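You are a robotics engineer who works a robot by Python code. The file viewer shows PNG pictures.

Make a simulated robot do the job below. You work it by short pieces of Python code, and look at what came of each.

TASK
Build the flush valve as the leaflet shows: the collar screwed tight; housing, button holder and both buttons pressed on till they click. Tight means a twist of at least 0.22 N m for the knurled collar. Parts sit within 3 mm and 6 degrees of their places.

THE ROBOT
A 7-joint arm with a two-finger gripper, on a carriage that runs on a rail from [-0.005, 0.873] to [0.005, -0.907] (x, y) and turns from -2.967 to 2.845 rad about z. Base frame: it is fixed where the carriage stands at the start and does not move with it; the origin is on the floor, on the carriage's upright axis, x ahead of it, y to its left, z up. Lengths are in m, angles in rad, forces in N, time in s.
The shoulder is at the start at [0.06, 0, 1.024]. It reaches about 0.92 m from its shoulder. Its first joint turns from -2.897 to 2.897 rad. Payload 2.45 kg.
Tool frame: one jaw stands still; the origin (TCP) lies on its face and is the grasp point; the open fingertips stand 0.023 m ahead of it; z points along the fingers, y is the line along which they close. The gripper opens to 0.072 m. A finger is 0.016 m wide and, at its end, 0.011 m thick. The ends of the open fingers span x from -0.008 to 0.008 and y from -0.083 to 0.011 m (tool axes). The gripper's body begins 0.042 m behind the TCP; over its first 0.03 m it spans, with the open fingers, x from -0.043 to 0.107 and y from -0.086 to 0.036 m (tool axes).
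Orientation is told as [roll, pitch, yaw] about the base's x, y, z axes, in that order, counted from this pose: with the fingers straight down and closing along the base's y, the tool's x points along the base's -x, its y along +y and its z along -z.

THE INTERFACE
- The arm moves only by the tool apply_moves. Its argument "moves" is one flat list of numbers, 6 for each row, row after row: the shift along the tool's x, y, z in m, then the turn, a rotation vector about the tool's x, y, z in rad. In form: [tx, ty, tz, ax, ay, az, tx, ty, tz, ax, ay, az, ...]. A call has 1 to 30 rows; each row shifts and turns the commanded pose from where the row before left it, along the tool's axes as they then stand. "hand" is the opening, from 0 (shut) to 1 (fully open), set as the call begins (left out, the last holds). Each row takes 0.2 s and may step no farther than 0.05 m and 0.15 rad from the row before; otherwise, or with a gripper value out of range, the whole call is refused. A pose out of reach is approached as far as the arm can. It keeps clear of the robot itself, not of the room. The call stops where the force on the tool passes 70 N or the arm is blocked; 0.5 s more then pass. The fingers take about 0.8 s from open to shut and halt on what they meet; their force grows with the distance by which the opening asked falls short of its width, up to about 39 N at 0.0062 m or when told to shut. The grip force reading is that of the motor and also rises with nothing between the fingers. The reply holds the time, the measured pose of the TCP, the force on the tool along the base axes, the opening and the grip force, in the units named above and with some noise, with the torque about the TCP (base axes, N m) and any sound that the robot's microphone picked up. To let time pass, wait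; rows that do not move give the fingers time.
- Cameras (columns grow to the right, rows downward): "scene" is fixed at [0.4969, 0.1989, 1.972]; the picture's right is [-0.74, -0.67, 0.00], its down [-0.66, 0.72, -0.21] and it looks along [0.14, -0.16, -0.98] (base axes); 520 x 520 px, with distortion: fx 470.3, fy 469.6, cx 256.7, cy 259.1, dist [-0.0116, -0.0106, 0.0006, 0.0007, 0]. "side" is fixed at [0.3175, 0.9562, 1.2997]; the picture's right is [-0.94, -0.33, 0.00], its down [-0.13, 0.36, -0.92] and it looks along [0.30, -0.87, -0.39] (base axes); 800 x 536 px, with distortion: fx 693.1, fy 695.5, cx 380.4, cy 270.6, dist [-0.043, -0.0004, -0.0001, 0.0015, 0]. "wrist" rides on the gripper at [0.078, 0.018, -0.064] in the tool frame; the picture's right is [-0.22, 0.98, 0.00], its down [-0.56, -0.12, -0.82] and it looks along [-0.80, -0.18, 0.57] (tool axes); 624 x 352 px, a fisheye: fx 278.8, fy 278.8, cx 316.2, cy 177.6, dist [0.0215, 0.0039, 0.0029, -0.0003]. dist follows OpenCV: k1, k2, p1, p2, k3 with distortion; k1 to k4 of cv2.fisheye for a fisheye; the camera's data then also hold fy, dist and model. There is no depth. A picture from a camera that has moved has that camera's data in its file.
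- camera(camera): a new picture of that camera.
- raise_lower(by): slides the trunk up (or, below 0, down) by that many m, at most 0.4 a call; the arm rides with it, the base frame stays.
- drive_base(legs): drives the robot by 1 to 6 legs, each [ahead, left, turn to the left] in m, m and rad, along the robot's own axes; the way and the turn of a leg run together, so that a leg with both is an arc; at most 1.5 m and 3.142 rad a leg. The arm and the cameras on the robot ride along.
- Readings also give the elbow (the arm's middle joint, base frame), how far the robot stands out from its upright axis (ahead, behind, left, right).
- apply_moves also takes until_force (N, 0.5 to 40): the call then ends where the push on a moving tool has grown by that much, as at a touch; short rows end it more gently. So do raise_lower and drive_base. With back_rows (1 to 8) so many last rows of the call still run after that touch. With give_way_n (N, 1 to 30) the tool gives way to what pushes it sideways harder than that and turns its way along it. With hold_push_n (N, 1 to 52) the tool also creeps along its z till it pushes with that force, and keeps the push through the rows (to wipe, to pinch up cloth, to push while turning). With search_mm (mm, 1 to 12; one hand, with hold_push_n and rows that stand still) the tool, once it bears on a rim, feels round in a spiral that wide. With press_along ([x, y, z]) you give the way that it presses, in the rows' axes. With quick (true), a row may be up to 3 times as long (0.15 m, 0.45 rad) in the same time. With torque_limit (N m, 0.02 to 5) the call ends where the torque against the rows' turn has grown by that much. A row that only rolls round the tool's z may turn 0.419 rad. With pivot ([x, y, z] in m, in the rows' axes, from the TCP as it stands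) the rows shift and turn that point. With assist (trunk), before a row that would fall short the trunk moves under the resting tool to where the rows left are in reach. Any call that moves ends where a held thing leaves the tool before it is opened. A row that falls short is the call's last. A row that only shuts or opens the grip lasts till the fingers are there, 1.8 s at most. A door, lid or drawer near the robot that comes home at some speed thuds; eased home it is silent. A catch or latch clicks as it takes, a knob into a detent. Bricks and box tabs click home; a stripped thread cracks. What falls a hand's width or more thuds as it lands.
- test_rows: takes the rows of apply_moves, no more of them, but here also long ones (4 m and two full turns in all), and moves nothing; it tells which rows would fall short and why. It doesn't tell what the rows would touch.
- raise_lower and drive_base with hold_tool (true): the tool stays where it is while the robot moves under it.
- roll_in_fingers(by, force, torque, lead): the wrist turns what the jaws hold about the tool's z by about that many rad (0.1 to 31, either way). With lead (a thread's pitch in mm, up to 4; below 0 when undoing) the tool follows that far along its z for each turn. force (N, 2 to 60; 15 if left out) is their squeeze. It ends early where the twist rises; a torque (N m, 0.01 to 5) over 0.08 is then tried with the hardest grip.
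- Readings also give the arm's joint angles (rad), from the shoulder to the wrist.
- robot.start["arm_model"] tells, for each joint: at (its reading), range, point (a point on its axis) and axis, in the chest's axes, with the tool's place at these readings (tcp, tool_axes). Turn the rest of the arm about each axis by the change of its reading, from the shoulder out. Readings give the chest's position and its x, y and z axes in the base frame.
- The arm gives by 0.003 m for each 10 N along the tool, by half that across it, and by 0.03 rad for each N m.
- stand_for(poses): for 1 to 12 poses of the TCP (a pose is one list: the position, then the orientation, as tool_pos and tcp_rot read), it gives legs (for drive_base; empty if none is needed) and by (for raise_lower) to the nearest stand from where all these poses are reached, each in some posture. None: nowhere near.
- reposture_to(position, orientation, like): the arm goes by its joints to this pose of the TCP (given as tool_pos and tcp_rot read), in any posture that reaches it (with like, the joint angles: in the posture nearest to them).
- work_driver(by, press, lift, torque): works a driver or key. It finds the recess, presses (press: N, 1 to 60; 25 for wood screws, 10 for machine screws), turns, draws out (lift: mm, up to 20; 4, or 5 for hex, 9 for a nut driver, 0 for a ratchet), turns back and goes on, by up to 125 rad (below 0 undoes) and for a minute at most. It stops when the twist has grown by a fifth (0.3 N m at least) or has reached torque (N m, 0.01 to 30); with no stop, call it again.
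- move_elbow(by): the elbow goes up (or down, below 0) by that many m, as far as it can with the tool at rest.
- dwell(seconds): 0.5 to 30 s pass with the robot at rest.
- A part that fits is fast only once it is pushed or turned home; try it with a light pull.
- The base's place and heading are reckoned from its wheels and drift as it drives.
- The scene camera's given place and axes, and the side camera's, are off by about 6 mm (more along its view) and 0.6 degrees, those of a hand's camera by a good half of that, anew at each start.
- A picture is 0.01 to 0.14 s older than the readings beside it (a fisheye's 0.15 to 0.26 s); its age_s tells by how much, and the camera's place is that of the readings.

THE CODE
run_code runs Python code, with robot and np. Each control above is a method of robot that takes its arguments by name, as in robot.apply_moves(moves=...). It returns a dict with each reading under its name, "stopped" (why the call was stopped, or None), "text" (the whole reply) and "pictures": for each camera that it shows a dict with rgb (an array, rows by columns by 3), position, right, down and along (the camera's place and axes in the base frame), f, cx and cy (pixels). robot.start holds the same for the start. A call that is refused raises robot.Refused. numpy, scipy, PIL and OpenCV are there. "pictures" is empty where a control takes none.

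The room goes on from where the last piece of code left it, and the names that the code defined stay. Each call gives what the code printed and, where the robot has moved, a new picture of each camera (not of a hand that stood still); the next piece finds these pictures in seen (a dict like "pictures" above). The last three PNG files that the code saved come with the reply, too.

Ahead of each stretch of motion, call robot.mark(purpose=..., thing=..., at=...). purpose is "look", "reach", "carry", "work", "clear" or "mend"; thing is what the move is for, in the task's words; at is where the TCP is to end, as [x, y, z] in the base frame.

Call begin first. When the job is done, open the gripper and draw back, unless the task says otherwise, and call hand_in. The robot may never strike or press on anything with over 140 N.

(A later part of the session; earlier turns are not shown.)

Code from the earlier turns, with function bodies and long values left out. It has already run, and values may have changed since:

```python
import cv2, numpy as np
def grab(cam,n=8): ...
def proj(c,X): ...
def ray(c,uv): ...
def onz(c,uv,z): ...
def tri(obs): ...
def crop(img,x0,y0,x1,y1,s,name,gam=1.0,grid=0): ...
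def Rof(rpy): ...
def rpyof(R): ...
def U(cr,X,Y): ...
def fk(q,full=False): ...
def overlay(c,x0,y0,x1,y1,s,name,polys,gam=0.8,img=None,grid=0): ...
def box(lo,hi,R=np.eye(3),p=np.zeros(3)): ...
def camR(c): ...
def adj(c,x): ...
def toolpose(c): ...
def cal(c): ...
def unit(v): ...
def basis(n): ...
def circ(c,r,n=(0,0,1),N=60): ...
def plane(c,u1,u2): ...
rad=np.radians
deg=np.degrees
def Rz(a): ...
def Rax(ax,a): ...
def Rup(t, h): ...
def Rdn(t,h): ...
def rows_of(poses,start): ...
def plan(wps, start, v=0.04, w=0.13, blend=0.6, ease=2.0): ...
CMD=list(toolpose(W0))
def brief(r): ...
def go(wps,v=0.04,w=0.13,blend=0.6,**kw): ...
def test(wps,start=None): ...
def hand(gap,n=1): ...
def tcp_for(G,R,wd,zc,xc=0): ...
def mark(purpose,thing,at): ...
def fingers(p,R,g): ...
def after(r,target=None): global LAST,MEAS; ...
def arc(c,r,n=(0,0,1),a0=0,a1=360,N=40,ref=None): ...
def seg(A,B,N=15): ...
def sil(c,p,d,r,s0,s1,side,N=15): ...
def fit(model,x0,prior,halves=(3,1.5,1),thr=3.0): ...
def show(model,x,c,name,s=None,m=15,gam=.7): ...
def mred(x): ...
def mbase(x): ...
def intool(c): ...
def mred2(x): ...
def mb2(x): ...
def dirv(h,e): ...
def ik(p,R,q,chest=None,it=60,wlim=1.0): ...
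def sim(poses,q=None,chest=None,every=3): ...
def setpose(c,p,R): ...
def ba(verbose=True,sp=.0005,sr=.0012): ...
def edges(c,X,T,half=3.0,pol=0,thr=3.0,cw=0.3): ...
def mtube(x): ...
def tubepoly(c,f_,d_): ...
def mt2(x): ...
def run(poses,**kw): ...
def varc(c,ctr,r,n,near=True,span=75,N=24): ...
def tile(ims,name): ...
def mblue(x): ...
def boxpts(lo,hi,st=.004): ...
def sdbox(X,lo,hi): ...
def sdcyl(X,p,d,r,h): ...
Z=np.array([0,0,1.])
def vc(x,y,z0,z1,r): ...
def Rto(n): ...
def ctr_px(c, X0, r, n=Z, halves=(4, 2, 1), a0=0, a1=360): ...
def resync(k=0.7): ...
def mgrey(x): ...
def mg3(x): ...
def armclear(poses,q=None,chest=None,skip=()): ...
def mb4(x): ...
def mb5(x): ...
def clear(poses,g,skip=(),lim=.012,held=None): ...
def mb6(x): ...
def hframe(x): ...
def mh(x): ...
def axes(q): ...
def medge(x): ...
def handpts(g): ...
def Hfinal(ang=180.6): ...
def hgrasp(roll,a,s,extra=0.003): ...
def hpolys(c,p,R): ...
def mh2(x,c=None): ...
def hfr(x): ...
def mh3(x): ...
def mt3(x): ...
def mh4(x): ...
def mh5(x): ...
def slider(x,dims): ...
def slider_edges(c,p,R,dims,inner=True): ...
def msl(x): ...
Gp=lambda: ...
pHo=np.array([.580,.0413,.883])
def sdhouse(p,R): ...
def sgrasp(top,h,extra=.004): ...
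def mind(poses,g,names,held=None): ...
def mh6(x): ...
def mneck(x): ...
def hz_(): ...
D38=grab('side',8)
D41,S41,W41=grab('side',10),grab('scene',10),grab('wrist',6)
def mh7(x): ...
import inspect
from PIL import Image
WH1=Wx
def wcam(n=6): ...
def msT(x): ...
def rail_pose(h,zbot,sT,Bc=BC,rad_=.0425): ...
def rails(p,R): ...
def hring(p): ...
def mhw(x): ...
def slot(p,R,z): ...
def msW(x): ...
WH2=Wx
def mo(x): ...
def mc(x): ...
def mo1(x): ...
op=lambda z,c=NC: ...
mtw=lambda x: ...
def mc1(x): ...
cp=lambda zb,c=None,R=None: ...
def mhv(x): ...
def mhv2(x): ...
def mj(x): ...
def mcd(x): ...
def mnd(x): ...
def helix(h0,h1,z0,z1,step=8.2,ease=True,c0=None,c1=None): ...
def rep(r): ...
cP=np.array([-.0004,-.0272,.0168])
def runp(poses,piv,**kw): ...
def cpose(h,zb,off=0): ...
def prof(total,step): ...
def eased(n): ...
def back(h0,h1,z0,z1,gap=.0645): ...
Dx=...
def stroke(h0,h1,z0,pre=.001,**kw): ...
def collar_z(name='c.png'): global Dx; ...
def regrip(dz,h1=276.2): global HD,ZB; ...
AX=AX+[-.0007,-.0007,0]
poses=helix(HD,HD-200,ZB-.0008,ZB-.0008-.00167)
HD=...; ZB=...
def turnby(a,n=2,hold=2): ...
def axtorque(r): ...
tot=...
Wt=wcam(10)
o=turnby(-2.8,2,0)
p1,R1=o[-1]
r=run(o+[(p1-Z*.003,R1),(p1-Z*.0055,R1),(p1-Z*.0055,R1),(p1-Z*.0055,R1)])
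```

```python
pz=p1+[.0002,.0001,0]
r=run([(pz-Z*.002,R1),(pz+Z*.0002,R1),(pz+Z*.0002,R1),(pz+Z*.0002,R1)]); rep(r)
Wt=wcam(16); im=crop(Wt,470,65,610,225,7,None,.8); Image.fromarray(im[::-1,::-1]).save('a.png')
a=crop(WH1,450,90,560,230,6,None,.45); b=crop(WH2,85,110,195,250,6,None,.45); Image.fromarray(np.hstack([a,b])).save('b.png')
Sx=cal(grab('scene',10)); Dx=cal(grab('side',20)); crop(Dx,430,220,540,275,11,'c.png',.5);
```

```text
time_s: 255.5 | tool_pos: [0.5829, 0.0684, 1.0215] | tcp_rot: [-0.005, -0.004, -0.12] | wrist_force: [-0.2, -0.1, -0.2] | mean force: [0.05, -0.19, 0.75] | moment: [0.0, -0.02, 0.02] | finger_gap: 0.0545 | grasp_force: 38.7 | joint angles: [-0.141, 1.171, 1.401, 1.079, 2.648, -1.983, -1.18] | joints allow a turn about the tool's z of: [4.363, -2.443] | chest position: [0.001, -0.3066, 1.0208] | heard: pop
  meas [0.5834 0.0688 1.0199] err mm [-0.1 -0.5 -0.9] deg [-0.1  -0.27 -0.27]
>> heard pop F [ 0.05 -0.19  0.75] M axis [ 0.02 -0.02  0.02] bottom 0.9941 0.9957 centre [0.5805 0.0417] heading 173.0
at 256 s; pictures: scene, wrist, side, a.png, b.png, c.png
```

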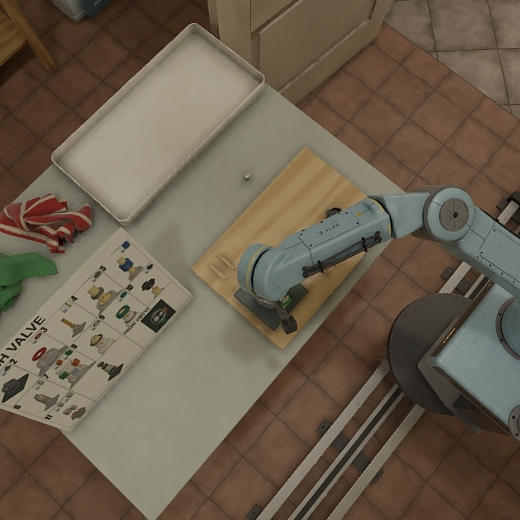

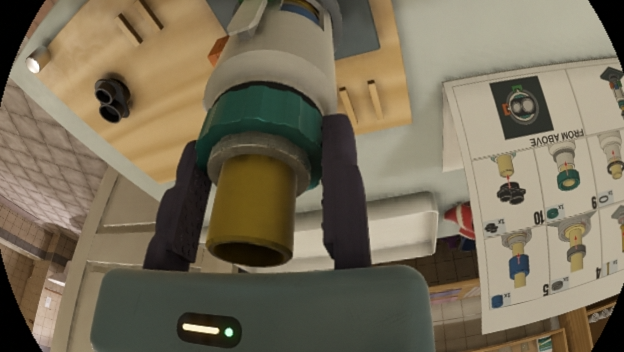

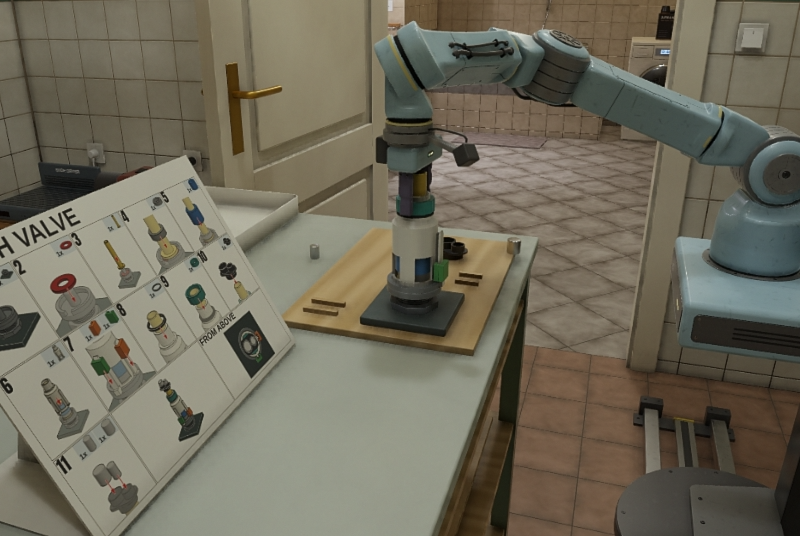

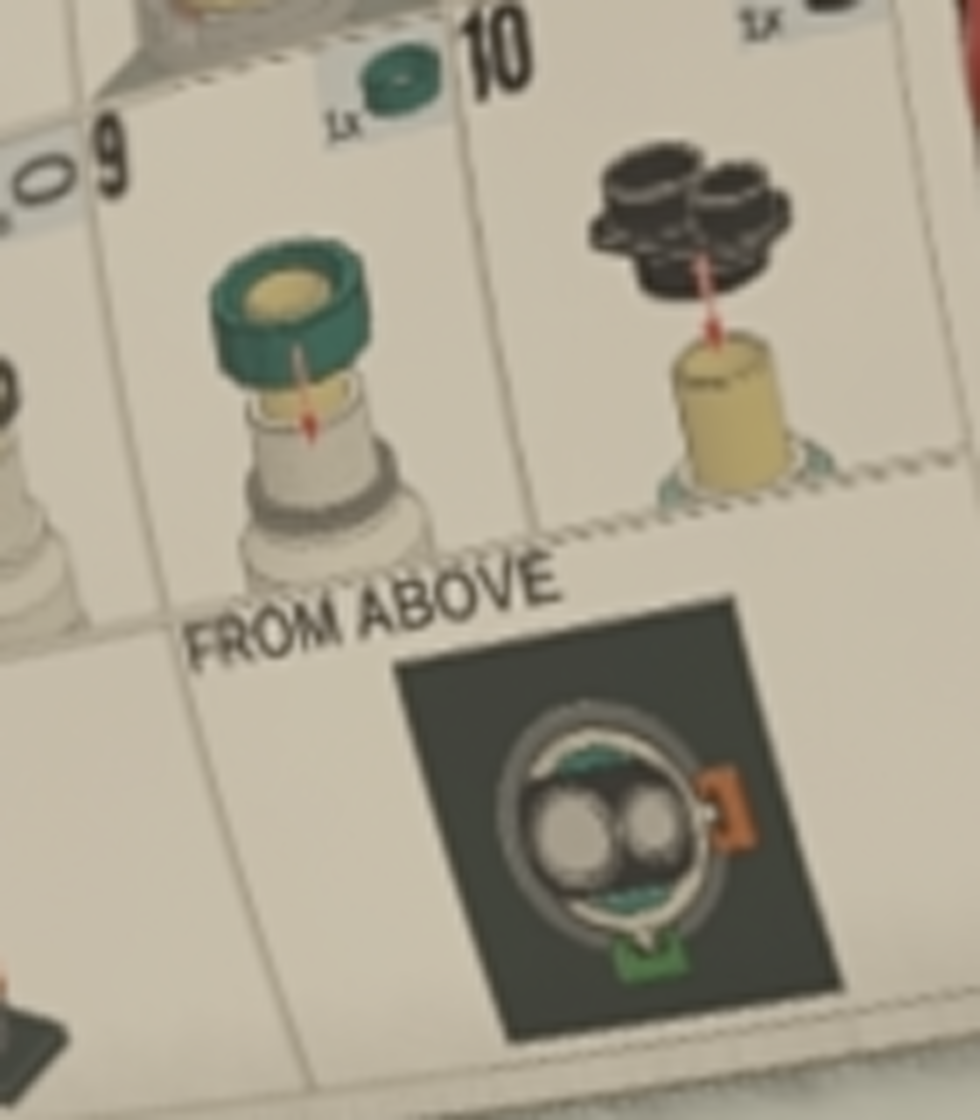

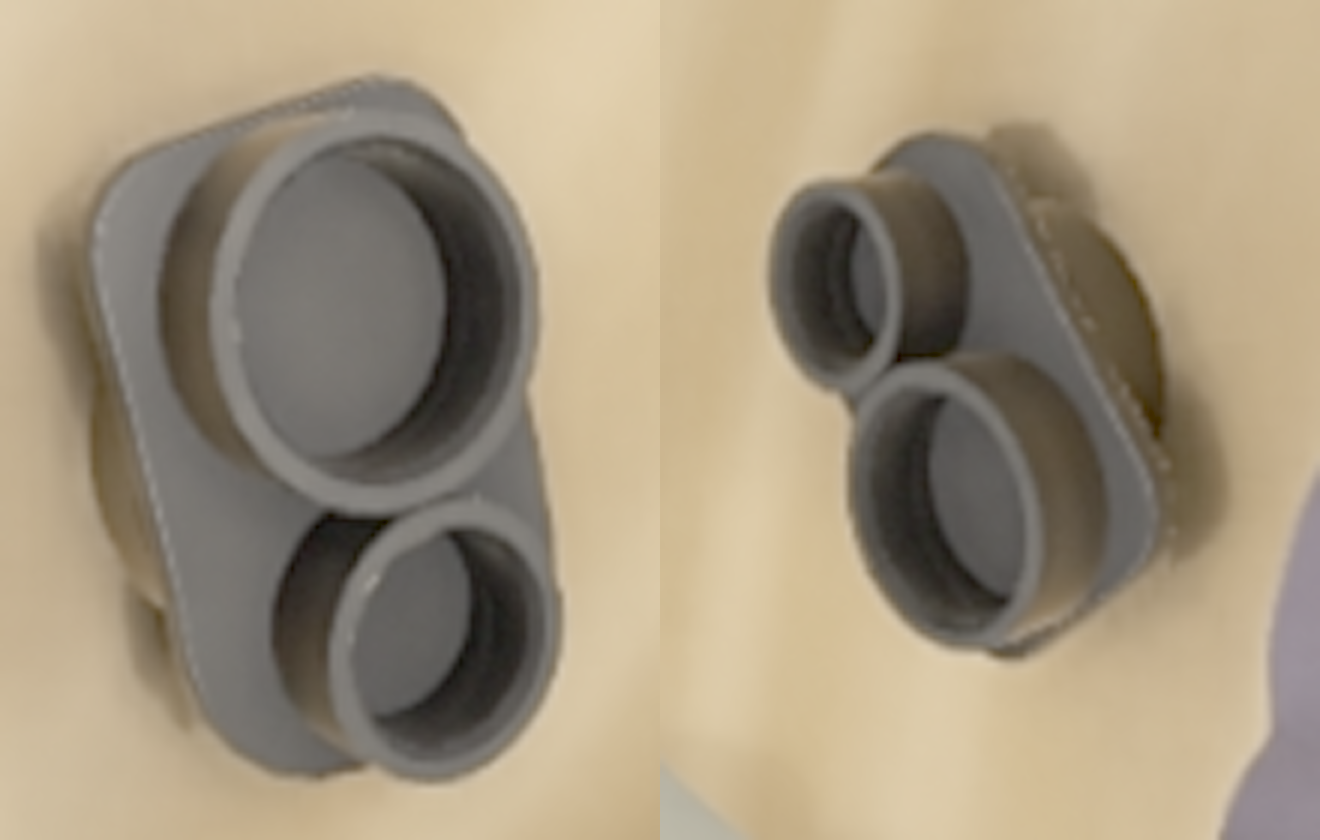

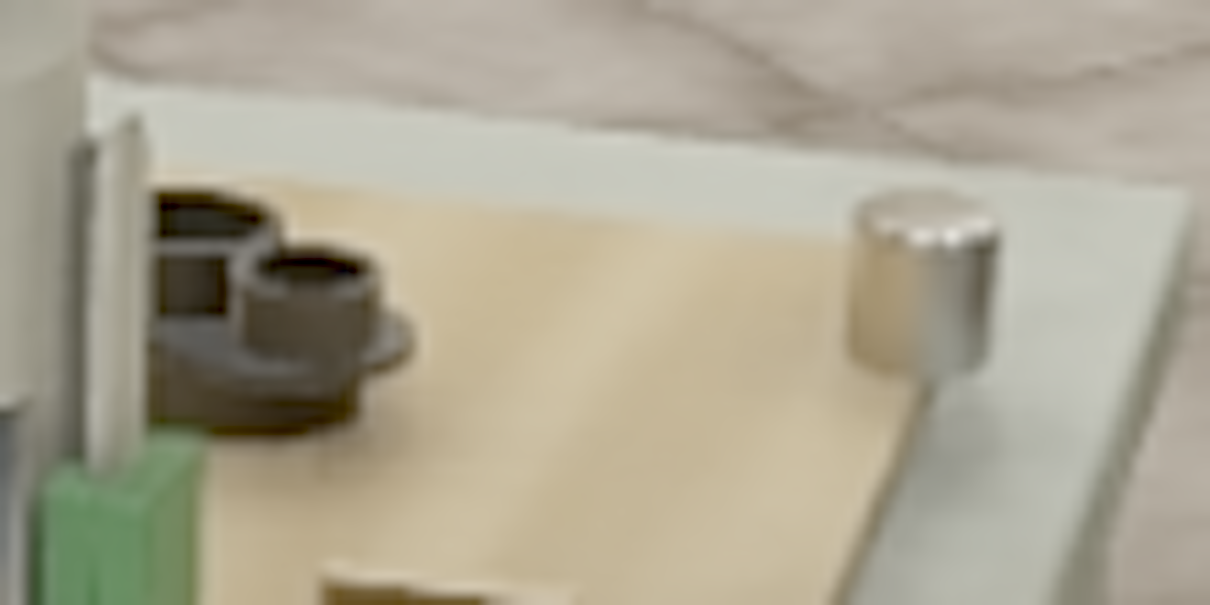

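```python
mark('mend','housing',pz)
pz=pz+[.0002,.0002,0]
r=run([(pz-Z*.0008,R1),(pz-Z*.0016,R1),(pz-Z*.0016,R1),(pz-Z*.0016,R1)]); rep(r)
```

```text
time_s: 256.4 | tool_pos: [0.5819, 0.0686, 1.0195] | tcp_rot: [-0.006, -0.001, -0.118] | wrist_force: [-0.9, -1.7, 2.5] | mean force: [-1.6, -1.38, 1.99] | moment: [-0.1, 0.06, 0.04] | finger_gap: 0.0545 | grasp_force: 38.6 | joint angles: [-0.145, 1.173, 1.398, 1.072, 2.651, -1.988, -1.182] | joints allow a turn about the tool's z of: [4.363, -2.443] | chest position: [0.0008, -0.3067, 1.0208]
  meas [0.5827 0.0688 1.0205] err mm [-1.  -0.6  1.6] deg [-0.28  0.01 -0.13]
>> heard None F [-1.6  -1.38  1.99] M axis [-0.02  0.03  0.08] bottom 0.9949 0.9937 centre [0.5799 0.0417] heading 173.2
at 256 s; pictures: scene, wrist, side
```

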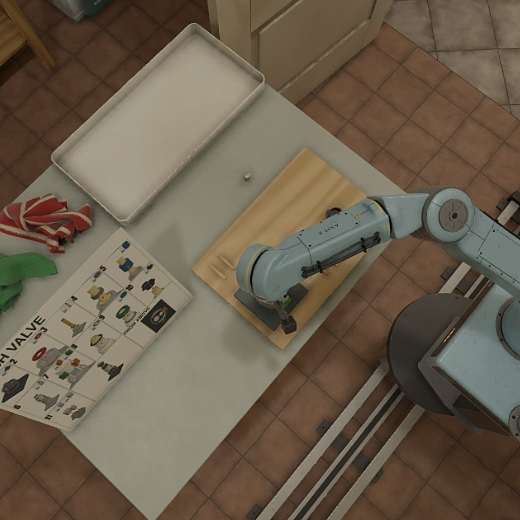

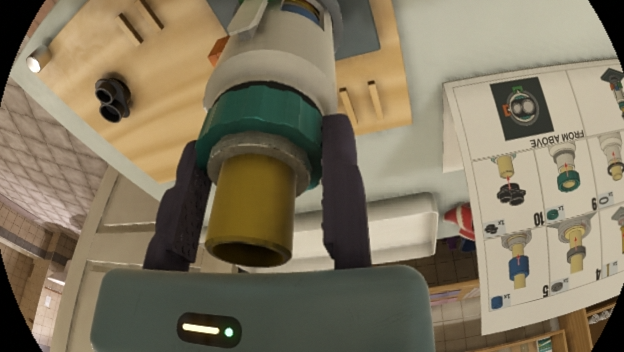

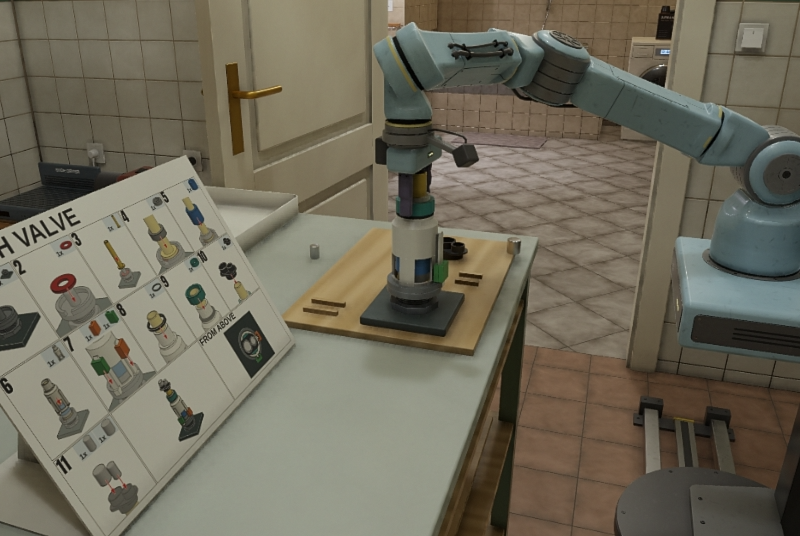

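```python
pz=pz-[.0003,.0003,0]
r=run([(pz-Z*.0026,R1),(pz-Z*.0036,R1),(pz-Z*.0036,R1),(pz-Z*.0036,R1)]); rep(r)
```

```text
time_s: 257.3 | tool_pos: [0.5814, 0.0686, 1.0195] | tcp_rot: [-0.003, -0.003, -0.119] | wrist_force: [0.4, 1.0, 6.8] | mean force: [-0.24, 0.38, 6.88] | moment: [-0.06, 0.07, 0.07] | finger_gap: 0.0545 | grasp_force: 38.6 | joint angles: [-0.143, 1.173, 1.4, 1.075, 2.648, -1.984, -1.182] | joints allow a turn about the tool's z of: [4.363, -2.443] | chest position: [0.0007, -0.3068, 1.0209] | heard: snap
  meas [0.5814 0.0673 1.0194] err mm [-2.  -1.8  2.4] deg [-0.25 -0.13 -0.12]
>> heard snap F [-0.24  0.38  6.88] M axis [0.12 0.05 0.08] bottom 0.9937 0.9937 centre [0.5786 0.0402] heading 173.2
at 257 s; pictures: scene, wrist, side
```

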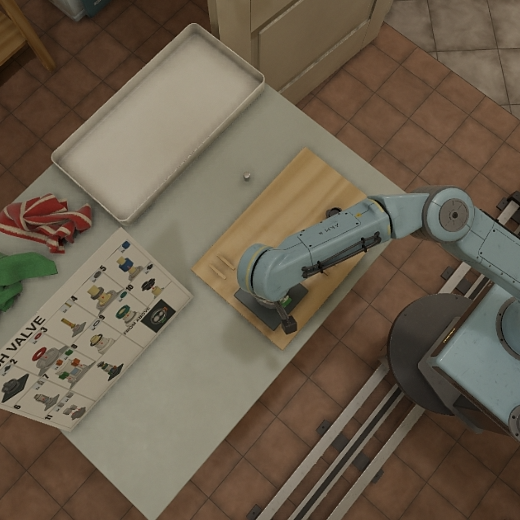

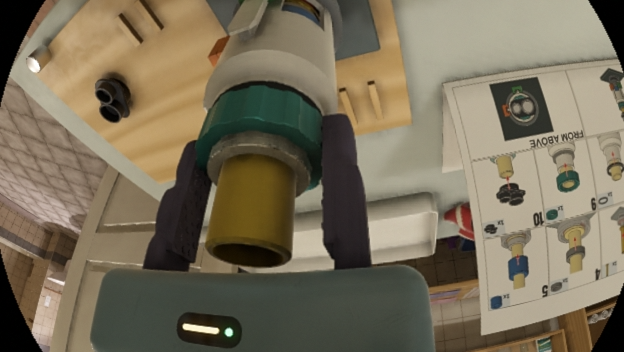

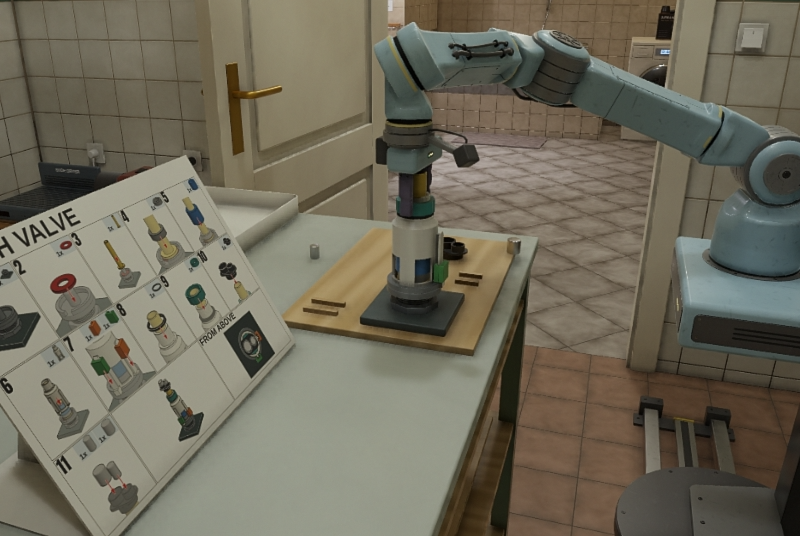

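```python
pa=CMD[0]+R1[:,1]*.004+Z*.002
mark('clear','collar',pa+Z*.08)
r=hand(.066); print(r.get('heard'))
WHa,WHb=WH1,WH2
def holder_edges(c,p,R,d,side=True):
    L_,W_,zp,tp_,xb,xs_,rb,rs,wall,zt,rsl=d; L=lambda *v:p+R@np.array(v); vv=R.T@(c['position']-p); v=deg(np.arctan2(vv[1],vv[0])); k=R[:,0]; a=R[:,2]; sy=np.sign(vv[1])
    o=[arc(L(xb,0,zt),rb,a,0,350,36,k),arc(L(xs_,0,zt),rs,a,0,350,30,k),arc(L(xb,0,zt),rb+wall,a,-150,150,36,k),arc(L(xs_,0,zt),rs+wall,a,30,330,30,k)]
    if side: o+=[seg(L(-L_/2+.009,sy*W_/2,zp),L(L_/2-.009,sy*W_/2,zp),20),arc(L(xb,0,zp),rb+wall,a,v-50,v+50,20,k),arc(L(xs_,0,zp),rs+wall,a,v-50,v+50,15,k),arc(L(0,0,0),rsl,a,sy*90-30,sy*90+30,15,k),arc(L(xb,0,zp),rb,a,v+140,v+220,15,k)]
    return [(c,e) for e in o]
def mH(x):
    R=Rz(deg(x[2])); d=x[9:]; p=np.r_[x[:2],.8314]
    o=holder_edges(WHa,p+x[3:6],R,d)+holder_edges(WHb,p+x[6:9],R,d)
    L_,W_,zp=d[:3]; L=lambda *v:p+R@np.array(v)
    o+=[(WHa,seg(L(L_/2,-.008,zp)+x[3:6],L(L_/2,.008,zp)+x[3:6])),(Sx,seg(L(-L_/2,-.008,zp-.001),L(-L_/2,.008,zp-.001))),(Sx,seg(L(-.02,W_/2,zp-.002),L(.02,W_/2,zp-.002))),(Sx,arc(L(d[4],0,d[9]),d[6]+d[8],Z,-100,20,20,R[:,0])),(Dx,arc(L(d[5],0,d[9]),d[7],Z)),(Dx,arc(L(0,0,0),d[10],Z,90,170,20,[1,0,0]))]
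    return o
xH=fit(mH,[.5820,-.2055,rad(-33.7),0,0,0,0,0,0,.062,.038,.0165,.003,.012,-.0173,.0128,.0088,.0025,.0285,.0185],[.003,.003,.05]+[.002]*6+[.003,.003,.002,.001,.002,.002,.001,.001,.001,.001,.002],halves=(6,4,2,1.2,1),thr=1.5)
a=show(mH,xH,WHa,None,s=6,gam=.5); b=show(mH,xH,WHb,'b.png',s=8,gam=.5); Image.fromarray(a).save('a.png'); show(mH,xH,Sx,'c.png',gam=.5); print(deg(xH[2]))
```

```text
time_s: 258.4 | tool_pos: [0.5816, 0.0689, 1.0192] | tcp_rot: [-0.007, -0.004, -0.118] | wrist_force: [0.1, 0.2, 0.7] | mean force: [-0.05, -0.23, 0.04] | moment: [0.03, 0.02, 0.02] | finger_gap: 0.0664 | grasp_force: 0.1 | joint angles: [-0.143, 1.171, 1.398, 1.077, 2.648, -1.983, -1.182] | joints allow a turn about the tool's z of: [4.363, -2.443] | chest position: [0.001, -0.3066, 1.0208] | heard: pop
  meas [0.5816 0.0676 1.0191] err mm [-1.8 -1.5  2.2] deg [-0.27 -0.16 -0.17]
pop
fit [ 0.5745 -0.2016 -0.593   0.0044 -0.0002 -0.0132  0.0005 -0.0052 -0.0141  0.0668  0.041   0.0254  0.003   0.0163 -0.0145  0.0154  0.0114  0.0001  0.0403  0.0132] sd [0.0002 0.0003 0.0023 0.0006 0.0004 0.001  0.0009 0.0007 0.001  0.0004 0.0003 0.0002 0.001  0.0002 0.0004 0.0001 0.0001 0.0001 0.0002 0.0002] med px 0.23 n [23, 17, 24, 21, 19, 17, 14, 12, 11, 28, 26, 31, 24, 19, 20, 15, 14, 15, 15, 14, 12, 17, 26, 20]
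None (449, 88, 6)
b.png (87, 113, 8)
c.png (312, 191, 12)
-33.97533419311622
at 258 s; pictures: scene, wrist, side, b.png, a.png, c.png
```

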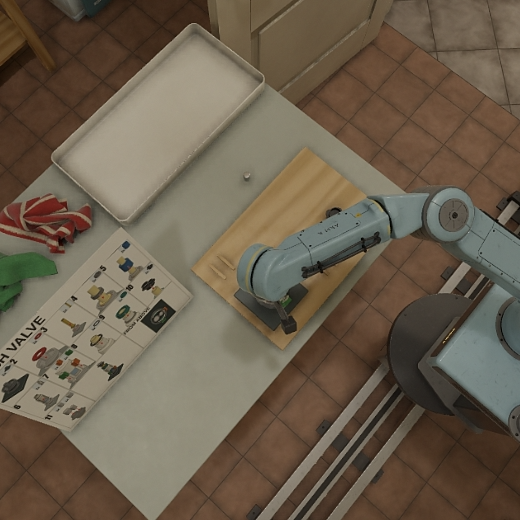

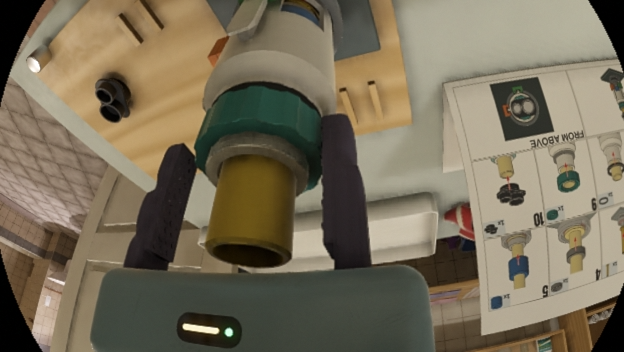

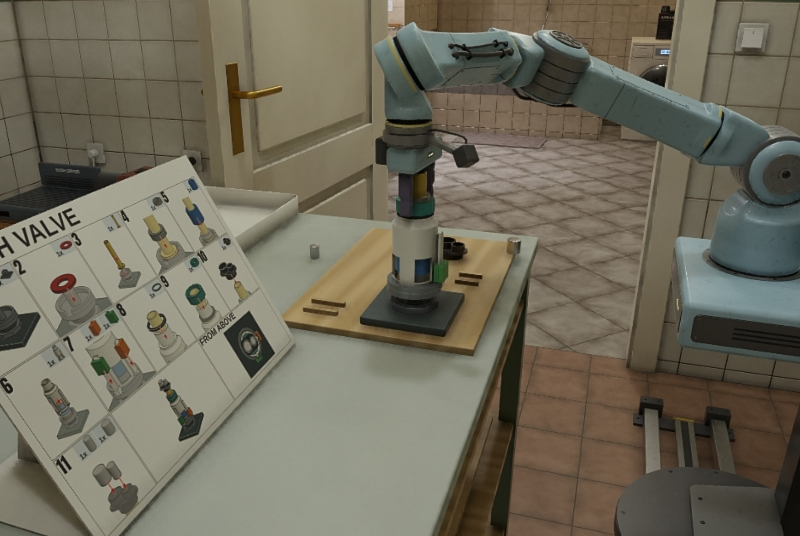

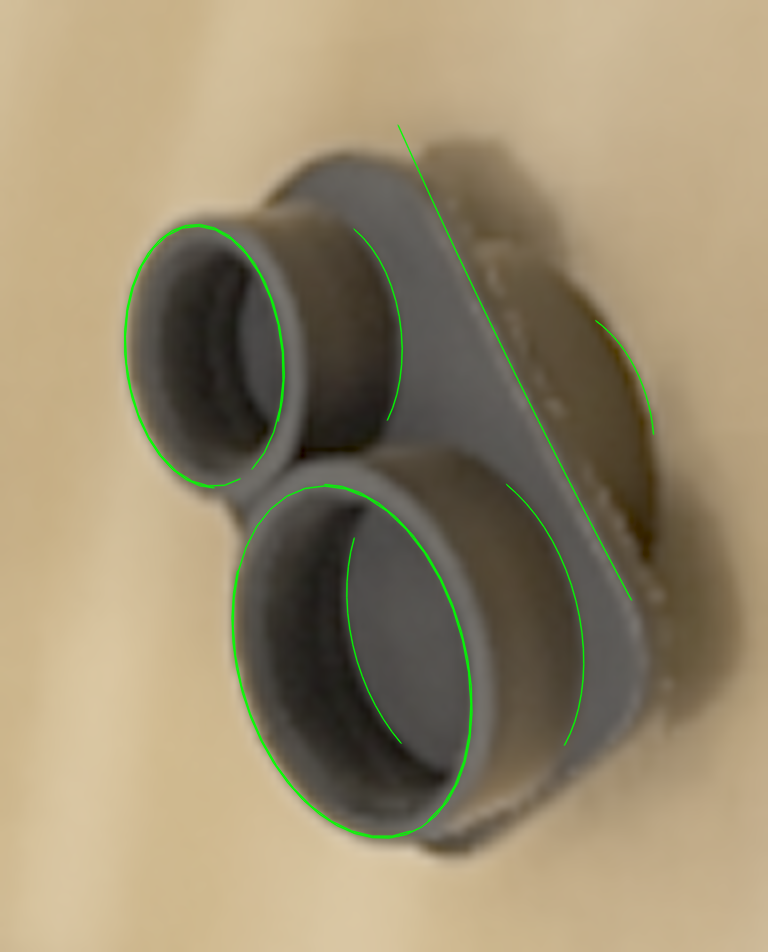

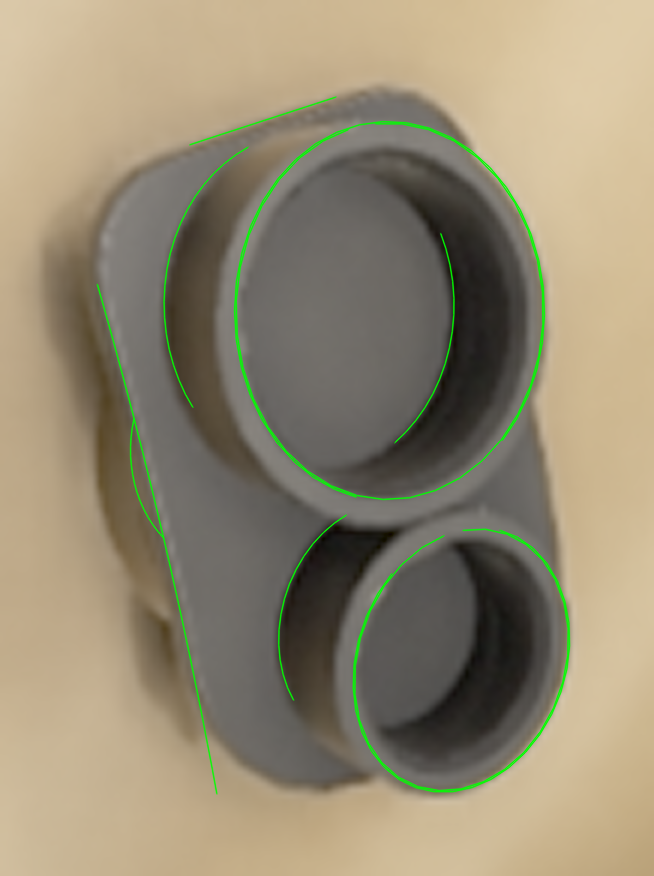

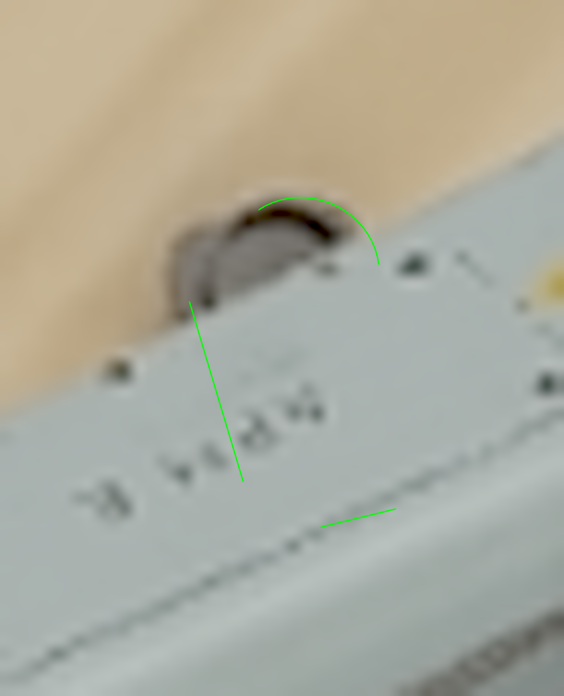

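```python
p0=CMD[0].copy(); ty=R1[:,1]
pt=p0-ty*.0035+Z*.023
mark('mend','housing',pt-Z*.006)
r=run([(p0+ty*.003+Z*.001,R1),(p0+ty*.004+Z*.008,R1),(p0+ty*.004+Z*.018,R1),(p0+ty*.001+Z*.023,R1),(pt,R1),(pt,R1)]); rep(r)
Wx=wcam(10)
def mj2(x):
    p=x[:3]; t=p+Z*.1684; v=deg(np.arctan2(*(Wx['position']-p)[1::-1]))
    return [(Wx,arc(t,.0125)),(Wx,sil(Wx,t,Z,.0154,-.028,-.004,1)),(Wx,sil(Wx,t,Z,.0154,-.028,-.004,-1)),(Wx,arc(p+Z*.093,.0336,Z,v-100,v+100,60,ref=[1,0,0]))]
c0=p0+R1@cP
xj=fit(mj2,[c0[0],c0[1],.883-(MEAS[0][2]-CMD[0][2])],[.003,.003,.003],halves=(7,4,2,1)); show(mj2,xj,Wx,'a.png',m=40); print('axis in tool',R1.T@(xj+Z*.1295-CMD[0]))
collar_z()
```

```text
time_s: 259.7 | tool_pos: [0.5828, 0.0655, 1.0399] | tcp_rot: [-0.007, -0.006, -0.118] | wrist_force: [0.2, 0.6, -0.1] | moment: [0.01, 0.02, -0.02] | finger_gap: 0.0664 | grasp_force: 0.1 | joint angles: [-0.145, 1.14, 1.393, 1.054, 2.693, -2.012, -1.183] | joints allow a turn about the tool's z of: [4.363, -2.443] | chest position: [0.0011, -0.3066, 1.0208]
  meas [0.582  0.0657 1.0386] err mm [-1.  -0.  -1.4] deg [-0.22 -0.14 -0.25]
>> heard None F [ 0.2  0.6 -0.1] M axis [-0.    0.02 -0.02] bottom 1.0129 1.0141 centre [0.5792 0.0385] heading 173.1
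fit [0.582  0.0391 0.8831] sd [0.0001 0.0001 0.0001] med px 0.28 n [33, 15, 13, 55]
a.png (177, 0, 3)
axis in tool [-0.00212188 -0.02641797  0.02734799]
>> teal from 0.9948 to 1.0128
at 260 s; pictures: scene, wrist, side, a.png, c.png
```

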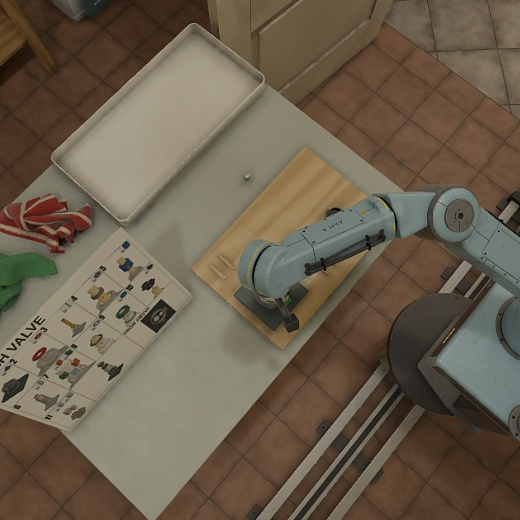

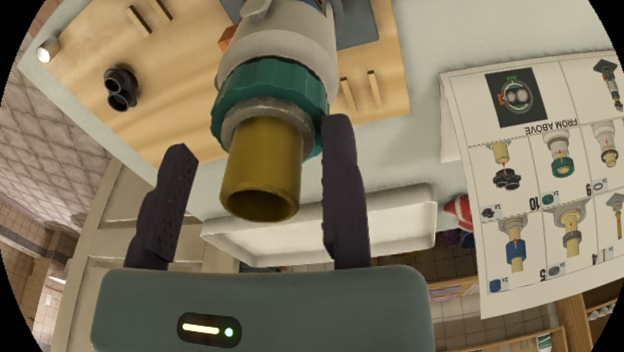

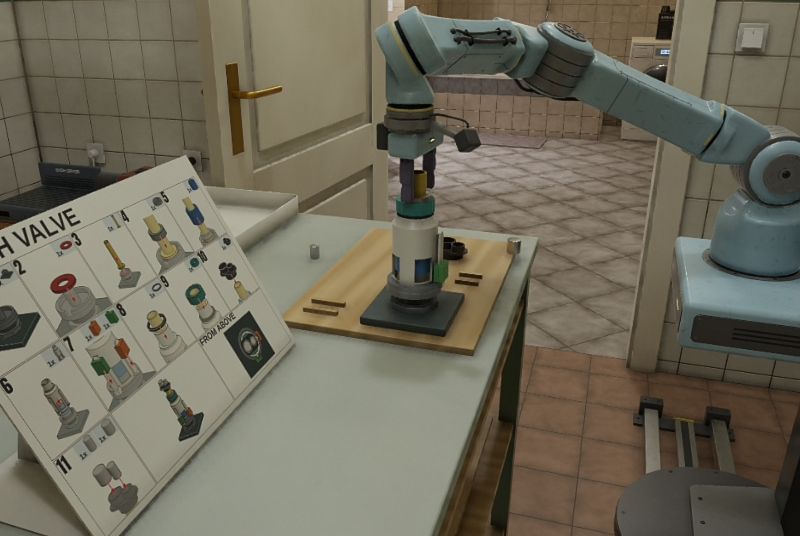

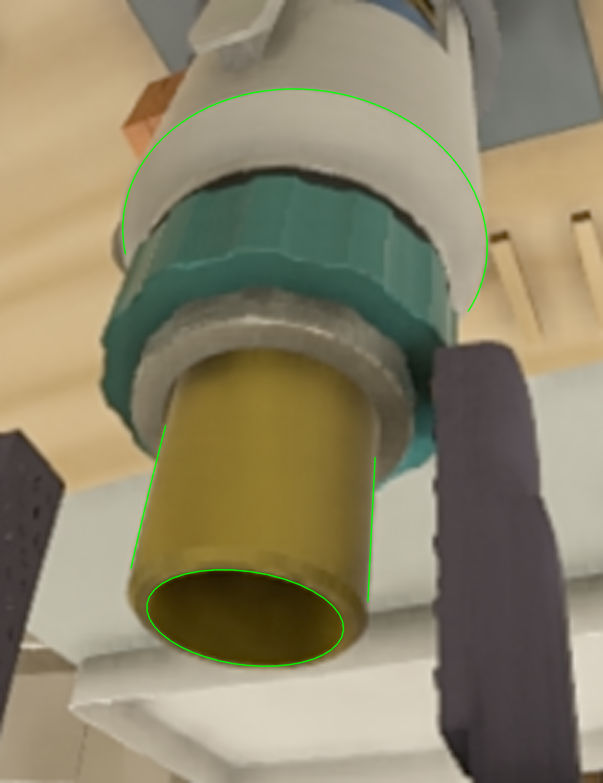

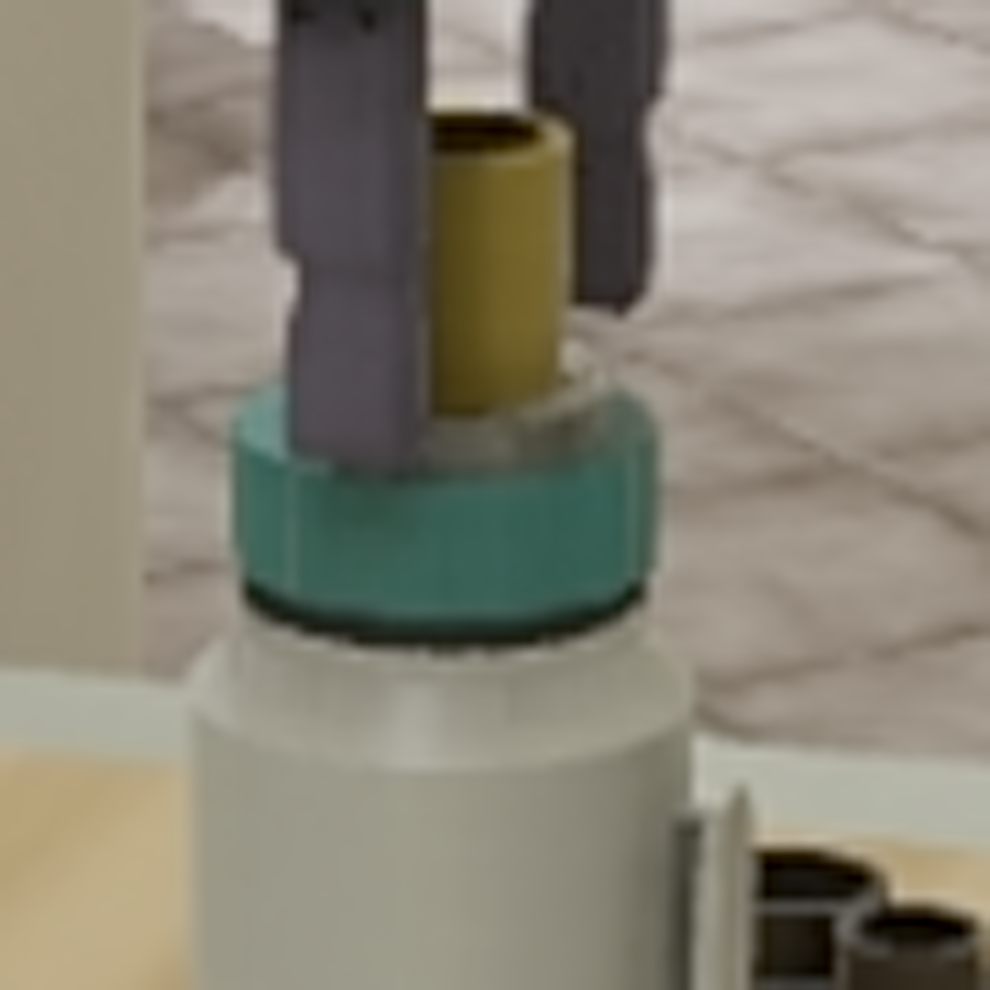

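```python
pt=CMD[0]-ty*.0016-R1[:,0]*.001
r=run([(pt,R1),(pt,R1),(pt-Z*.002,R1),(pt-Z*.004,R1),(pt-Z*.0055,R1),(pt-Z*.007,R1),(pt-Z*.007,R1),(pt-Z*.007,R1)],hand=.0478/.072); rep(r)
Wx=wcam(10); crop(Wx,180,30,380,240,5,'a.png',.7);
```

```text
time_s: 261.5 | tool_pos: [0.5832, 0.0641, 1.036] | tcp_rot: [-0.003, -0.007, -0.119] | wrist_force: [1.2, 1.0, 7.9] | mean force: [0.64, 0.41, 6.53] | moment: [0.05, -0.03, -0.04] | finger_gap: 0.0478 | grasp_force: 0.0 | joint angles: [-0.14, 1.145, 1.393, 1.063, 2.681, -1.998, -1.189] | joints allow a turn about the tool's z of: [4.363, -2.443] | chest position: [0.0007, -0.3068, 1.0209] | heard: snap
  meas [0.5843 0.0638 1.0353] err mm [ 0.5 -0.2  2.4] deg [-0.1  -0.25 -0.2 ]
>> heard snap F [0.64 0.41 6.53] M axis [ 0.22 -0.04 -0.06] bottom 1.0096 1.0102 centre [0.5815 0.0367] heading 173.1
at 262 s; pictures: scene, wrist, side, a.png
```

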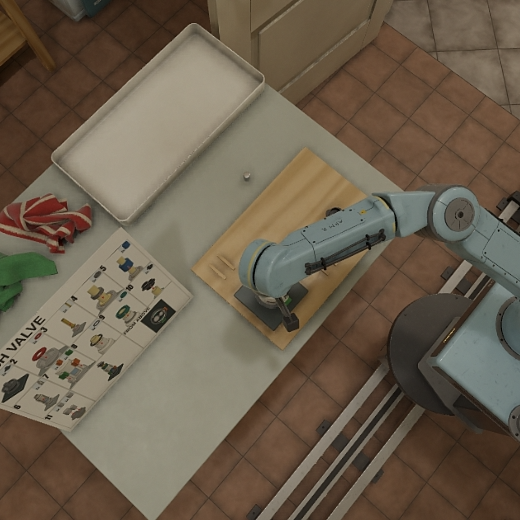

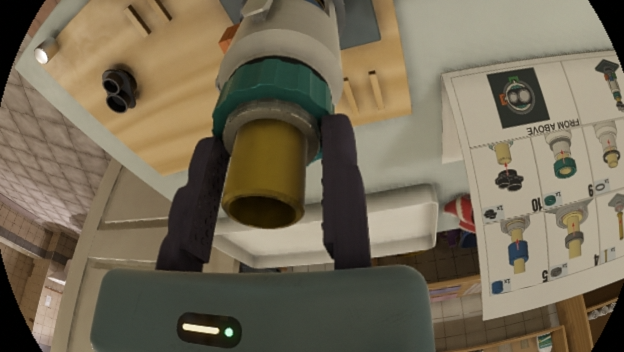

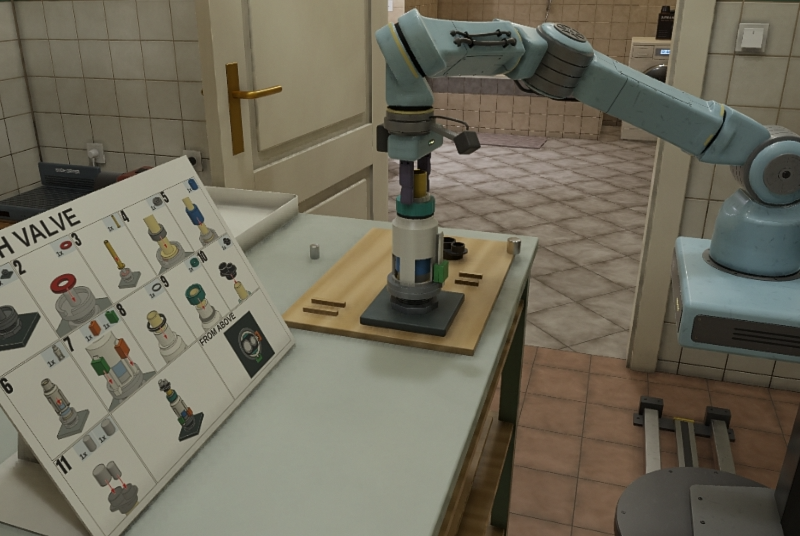

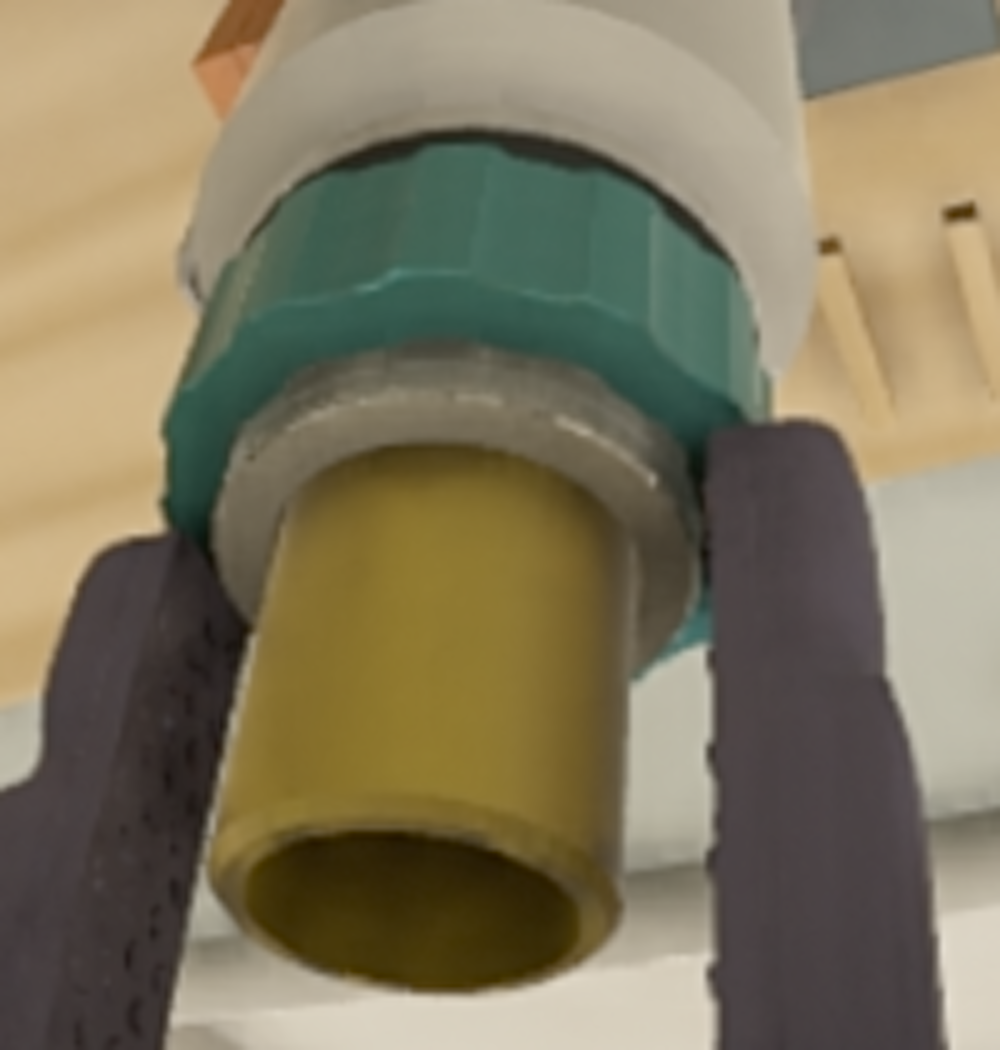

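```python
mark('clear','housing',pt+Z*.05)
r=run([(pt-Z*.005,R1),(pt-Z*.002,R1),(pt+Z*.004,R1),(pt+Z*.016,R1),(pt+Z*.034,R1),(pt+Z*.048,R1)]); rep(r)
# first guesses of the holder from clicked points
ca=(449,88,6); cb=(87,113,8)
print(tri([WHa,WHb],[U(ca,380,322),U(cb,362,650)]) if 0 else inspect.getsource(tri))
```

```text
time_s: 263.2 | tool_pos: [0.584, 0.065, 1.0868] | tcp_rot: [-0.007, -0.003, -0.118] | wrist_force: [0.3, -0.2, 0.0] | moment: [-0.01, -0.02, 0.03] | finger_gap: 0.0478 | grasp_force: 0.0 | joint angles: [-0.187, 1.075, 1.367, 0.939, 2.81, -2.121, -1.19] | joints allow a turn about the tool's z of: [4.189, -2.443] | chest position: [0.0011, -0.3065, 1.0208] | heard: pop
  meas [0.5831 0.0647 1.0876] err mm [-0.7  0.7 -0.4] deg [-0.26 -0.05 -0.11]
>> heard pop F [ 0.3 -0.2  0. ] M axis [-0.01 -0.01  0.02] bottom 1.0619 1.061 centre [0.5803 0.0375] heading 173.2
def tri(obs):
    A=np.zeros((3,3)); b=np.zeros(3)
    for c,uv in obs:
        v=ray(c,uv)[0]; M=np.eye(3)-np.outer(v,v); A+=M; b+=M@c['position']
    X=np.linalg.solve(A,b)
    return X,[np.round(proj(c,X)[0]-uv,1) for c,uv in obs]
at 263 s; pictures: scene, wrist, side
```

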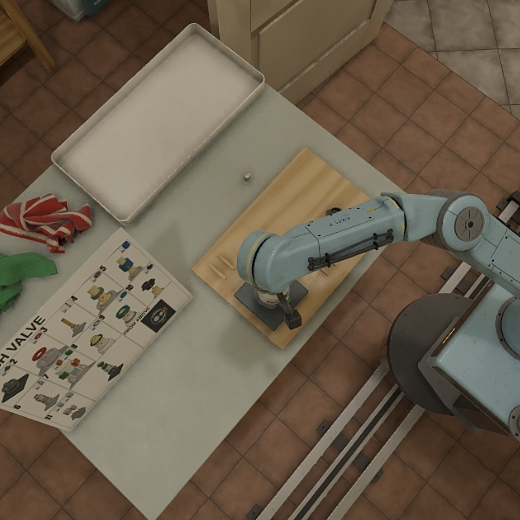

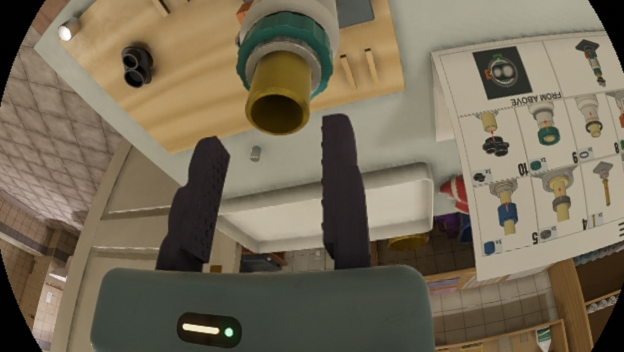

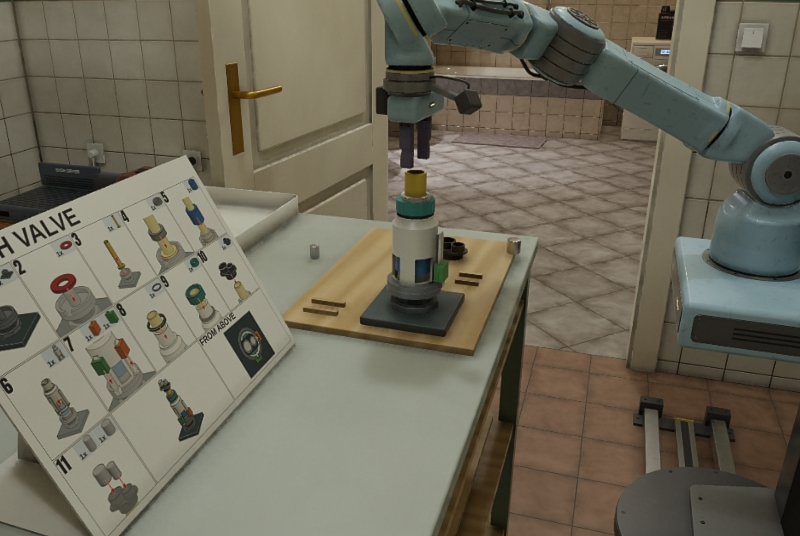

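```python
Wp=Wx
xj=fit(mj2,[.582,.0405,.8808],[.003,.003,.003],halves=(7,4,2,1))
pol=[]
overlay(Wp,205,0,345,70,9,'a.png',rails(xj,Rz(180.6)),.7)
Dx=cal(grab('side',24)); Sx=cal(grab('scene',12))
A=crop(Dx,380,215,455,315,8,None,.7); B_=crop(D41,380,215,455,315,8,None,.7)
print([(n,globals()[n]['r'].get('time_s')) for n in ('D35','D36','D37','D38','D39','D40','D41')])
Image.fromarray(np.hstack([A,crop(D38,380,215,455,315,8,None,.7)])).save('b.png')
overlay(Sx,248,268,303,323,18,'c.png',rails(pHo,Rz(180.6))+[circ(pHo+Z*.093,.0333)],.8);
```

```text
fit [0.5814 0.04   0.8802] sd [0.0001 0.     0.0001] med px 0.23 n [25, 15, 11, 54]
[('D35', None), ('D36', None), ('D37', None), ('D38', None), ('D39', None), ('D40', None), ('D41', None)]
at 263 s; pictures: a.png, b.png, c.png
```

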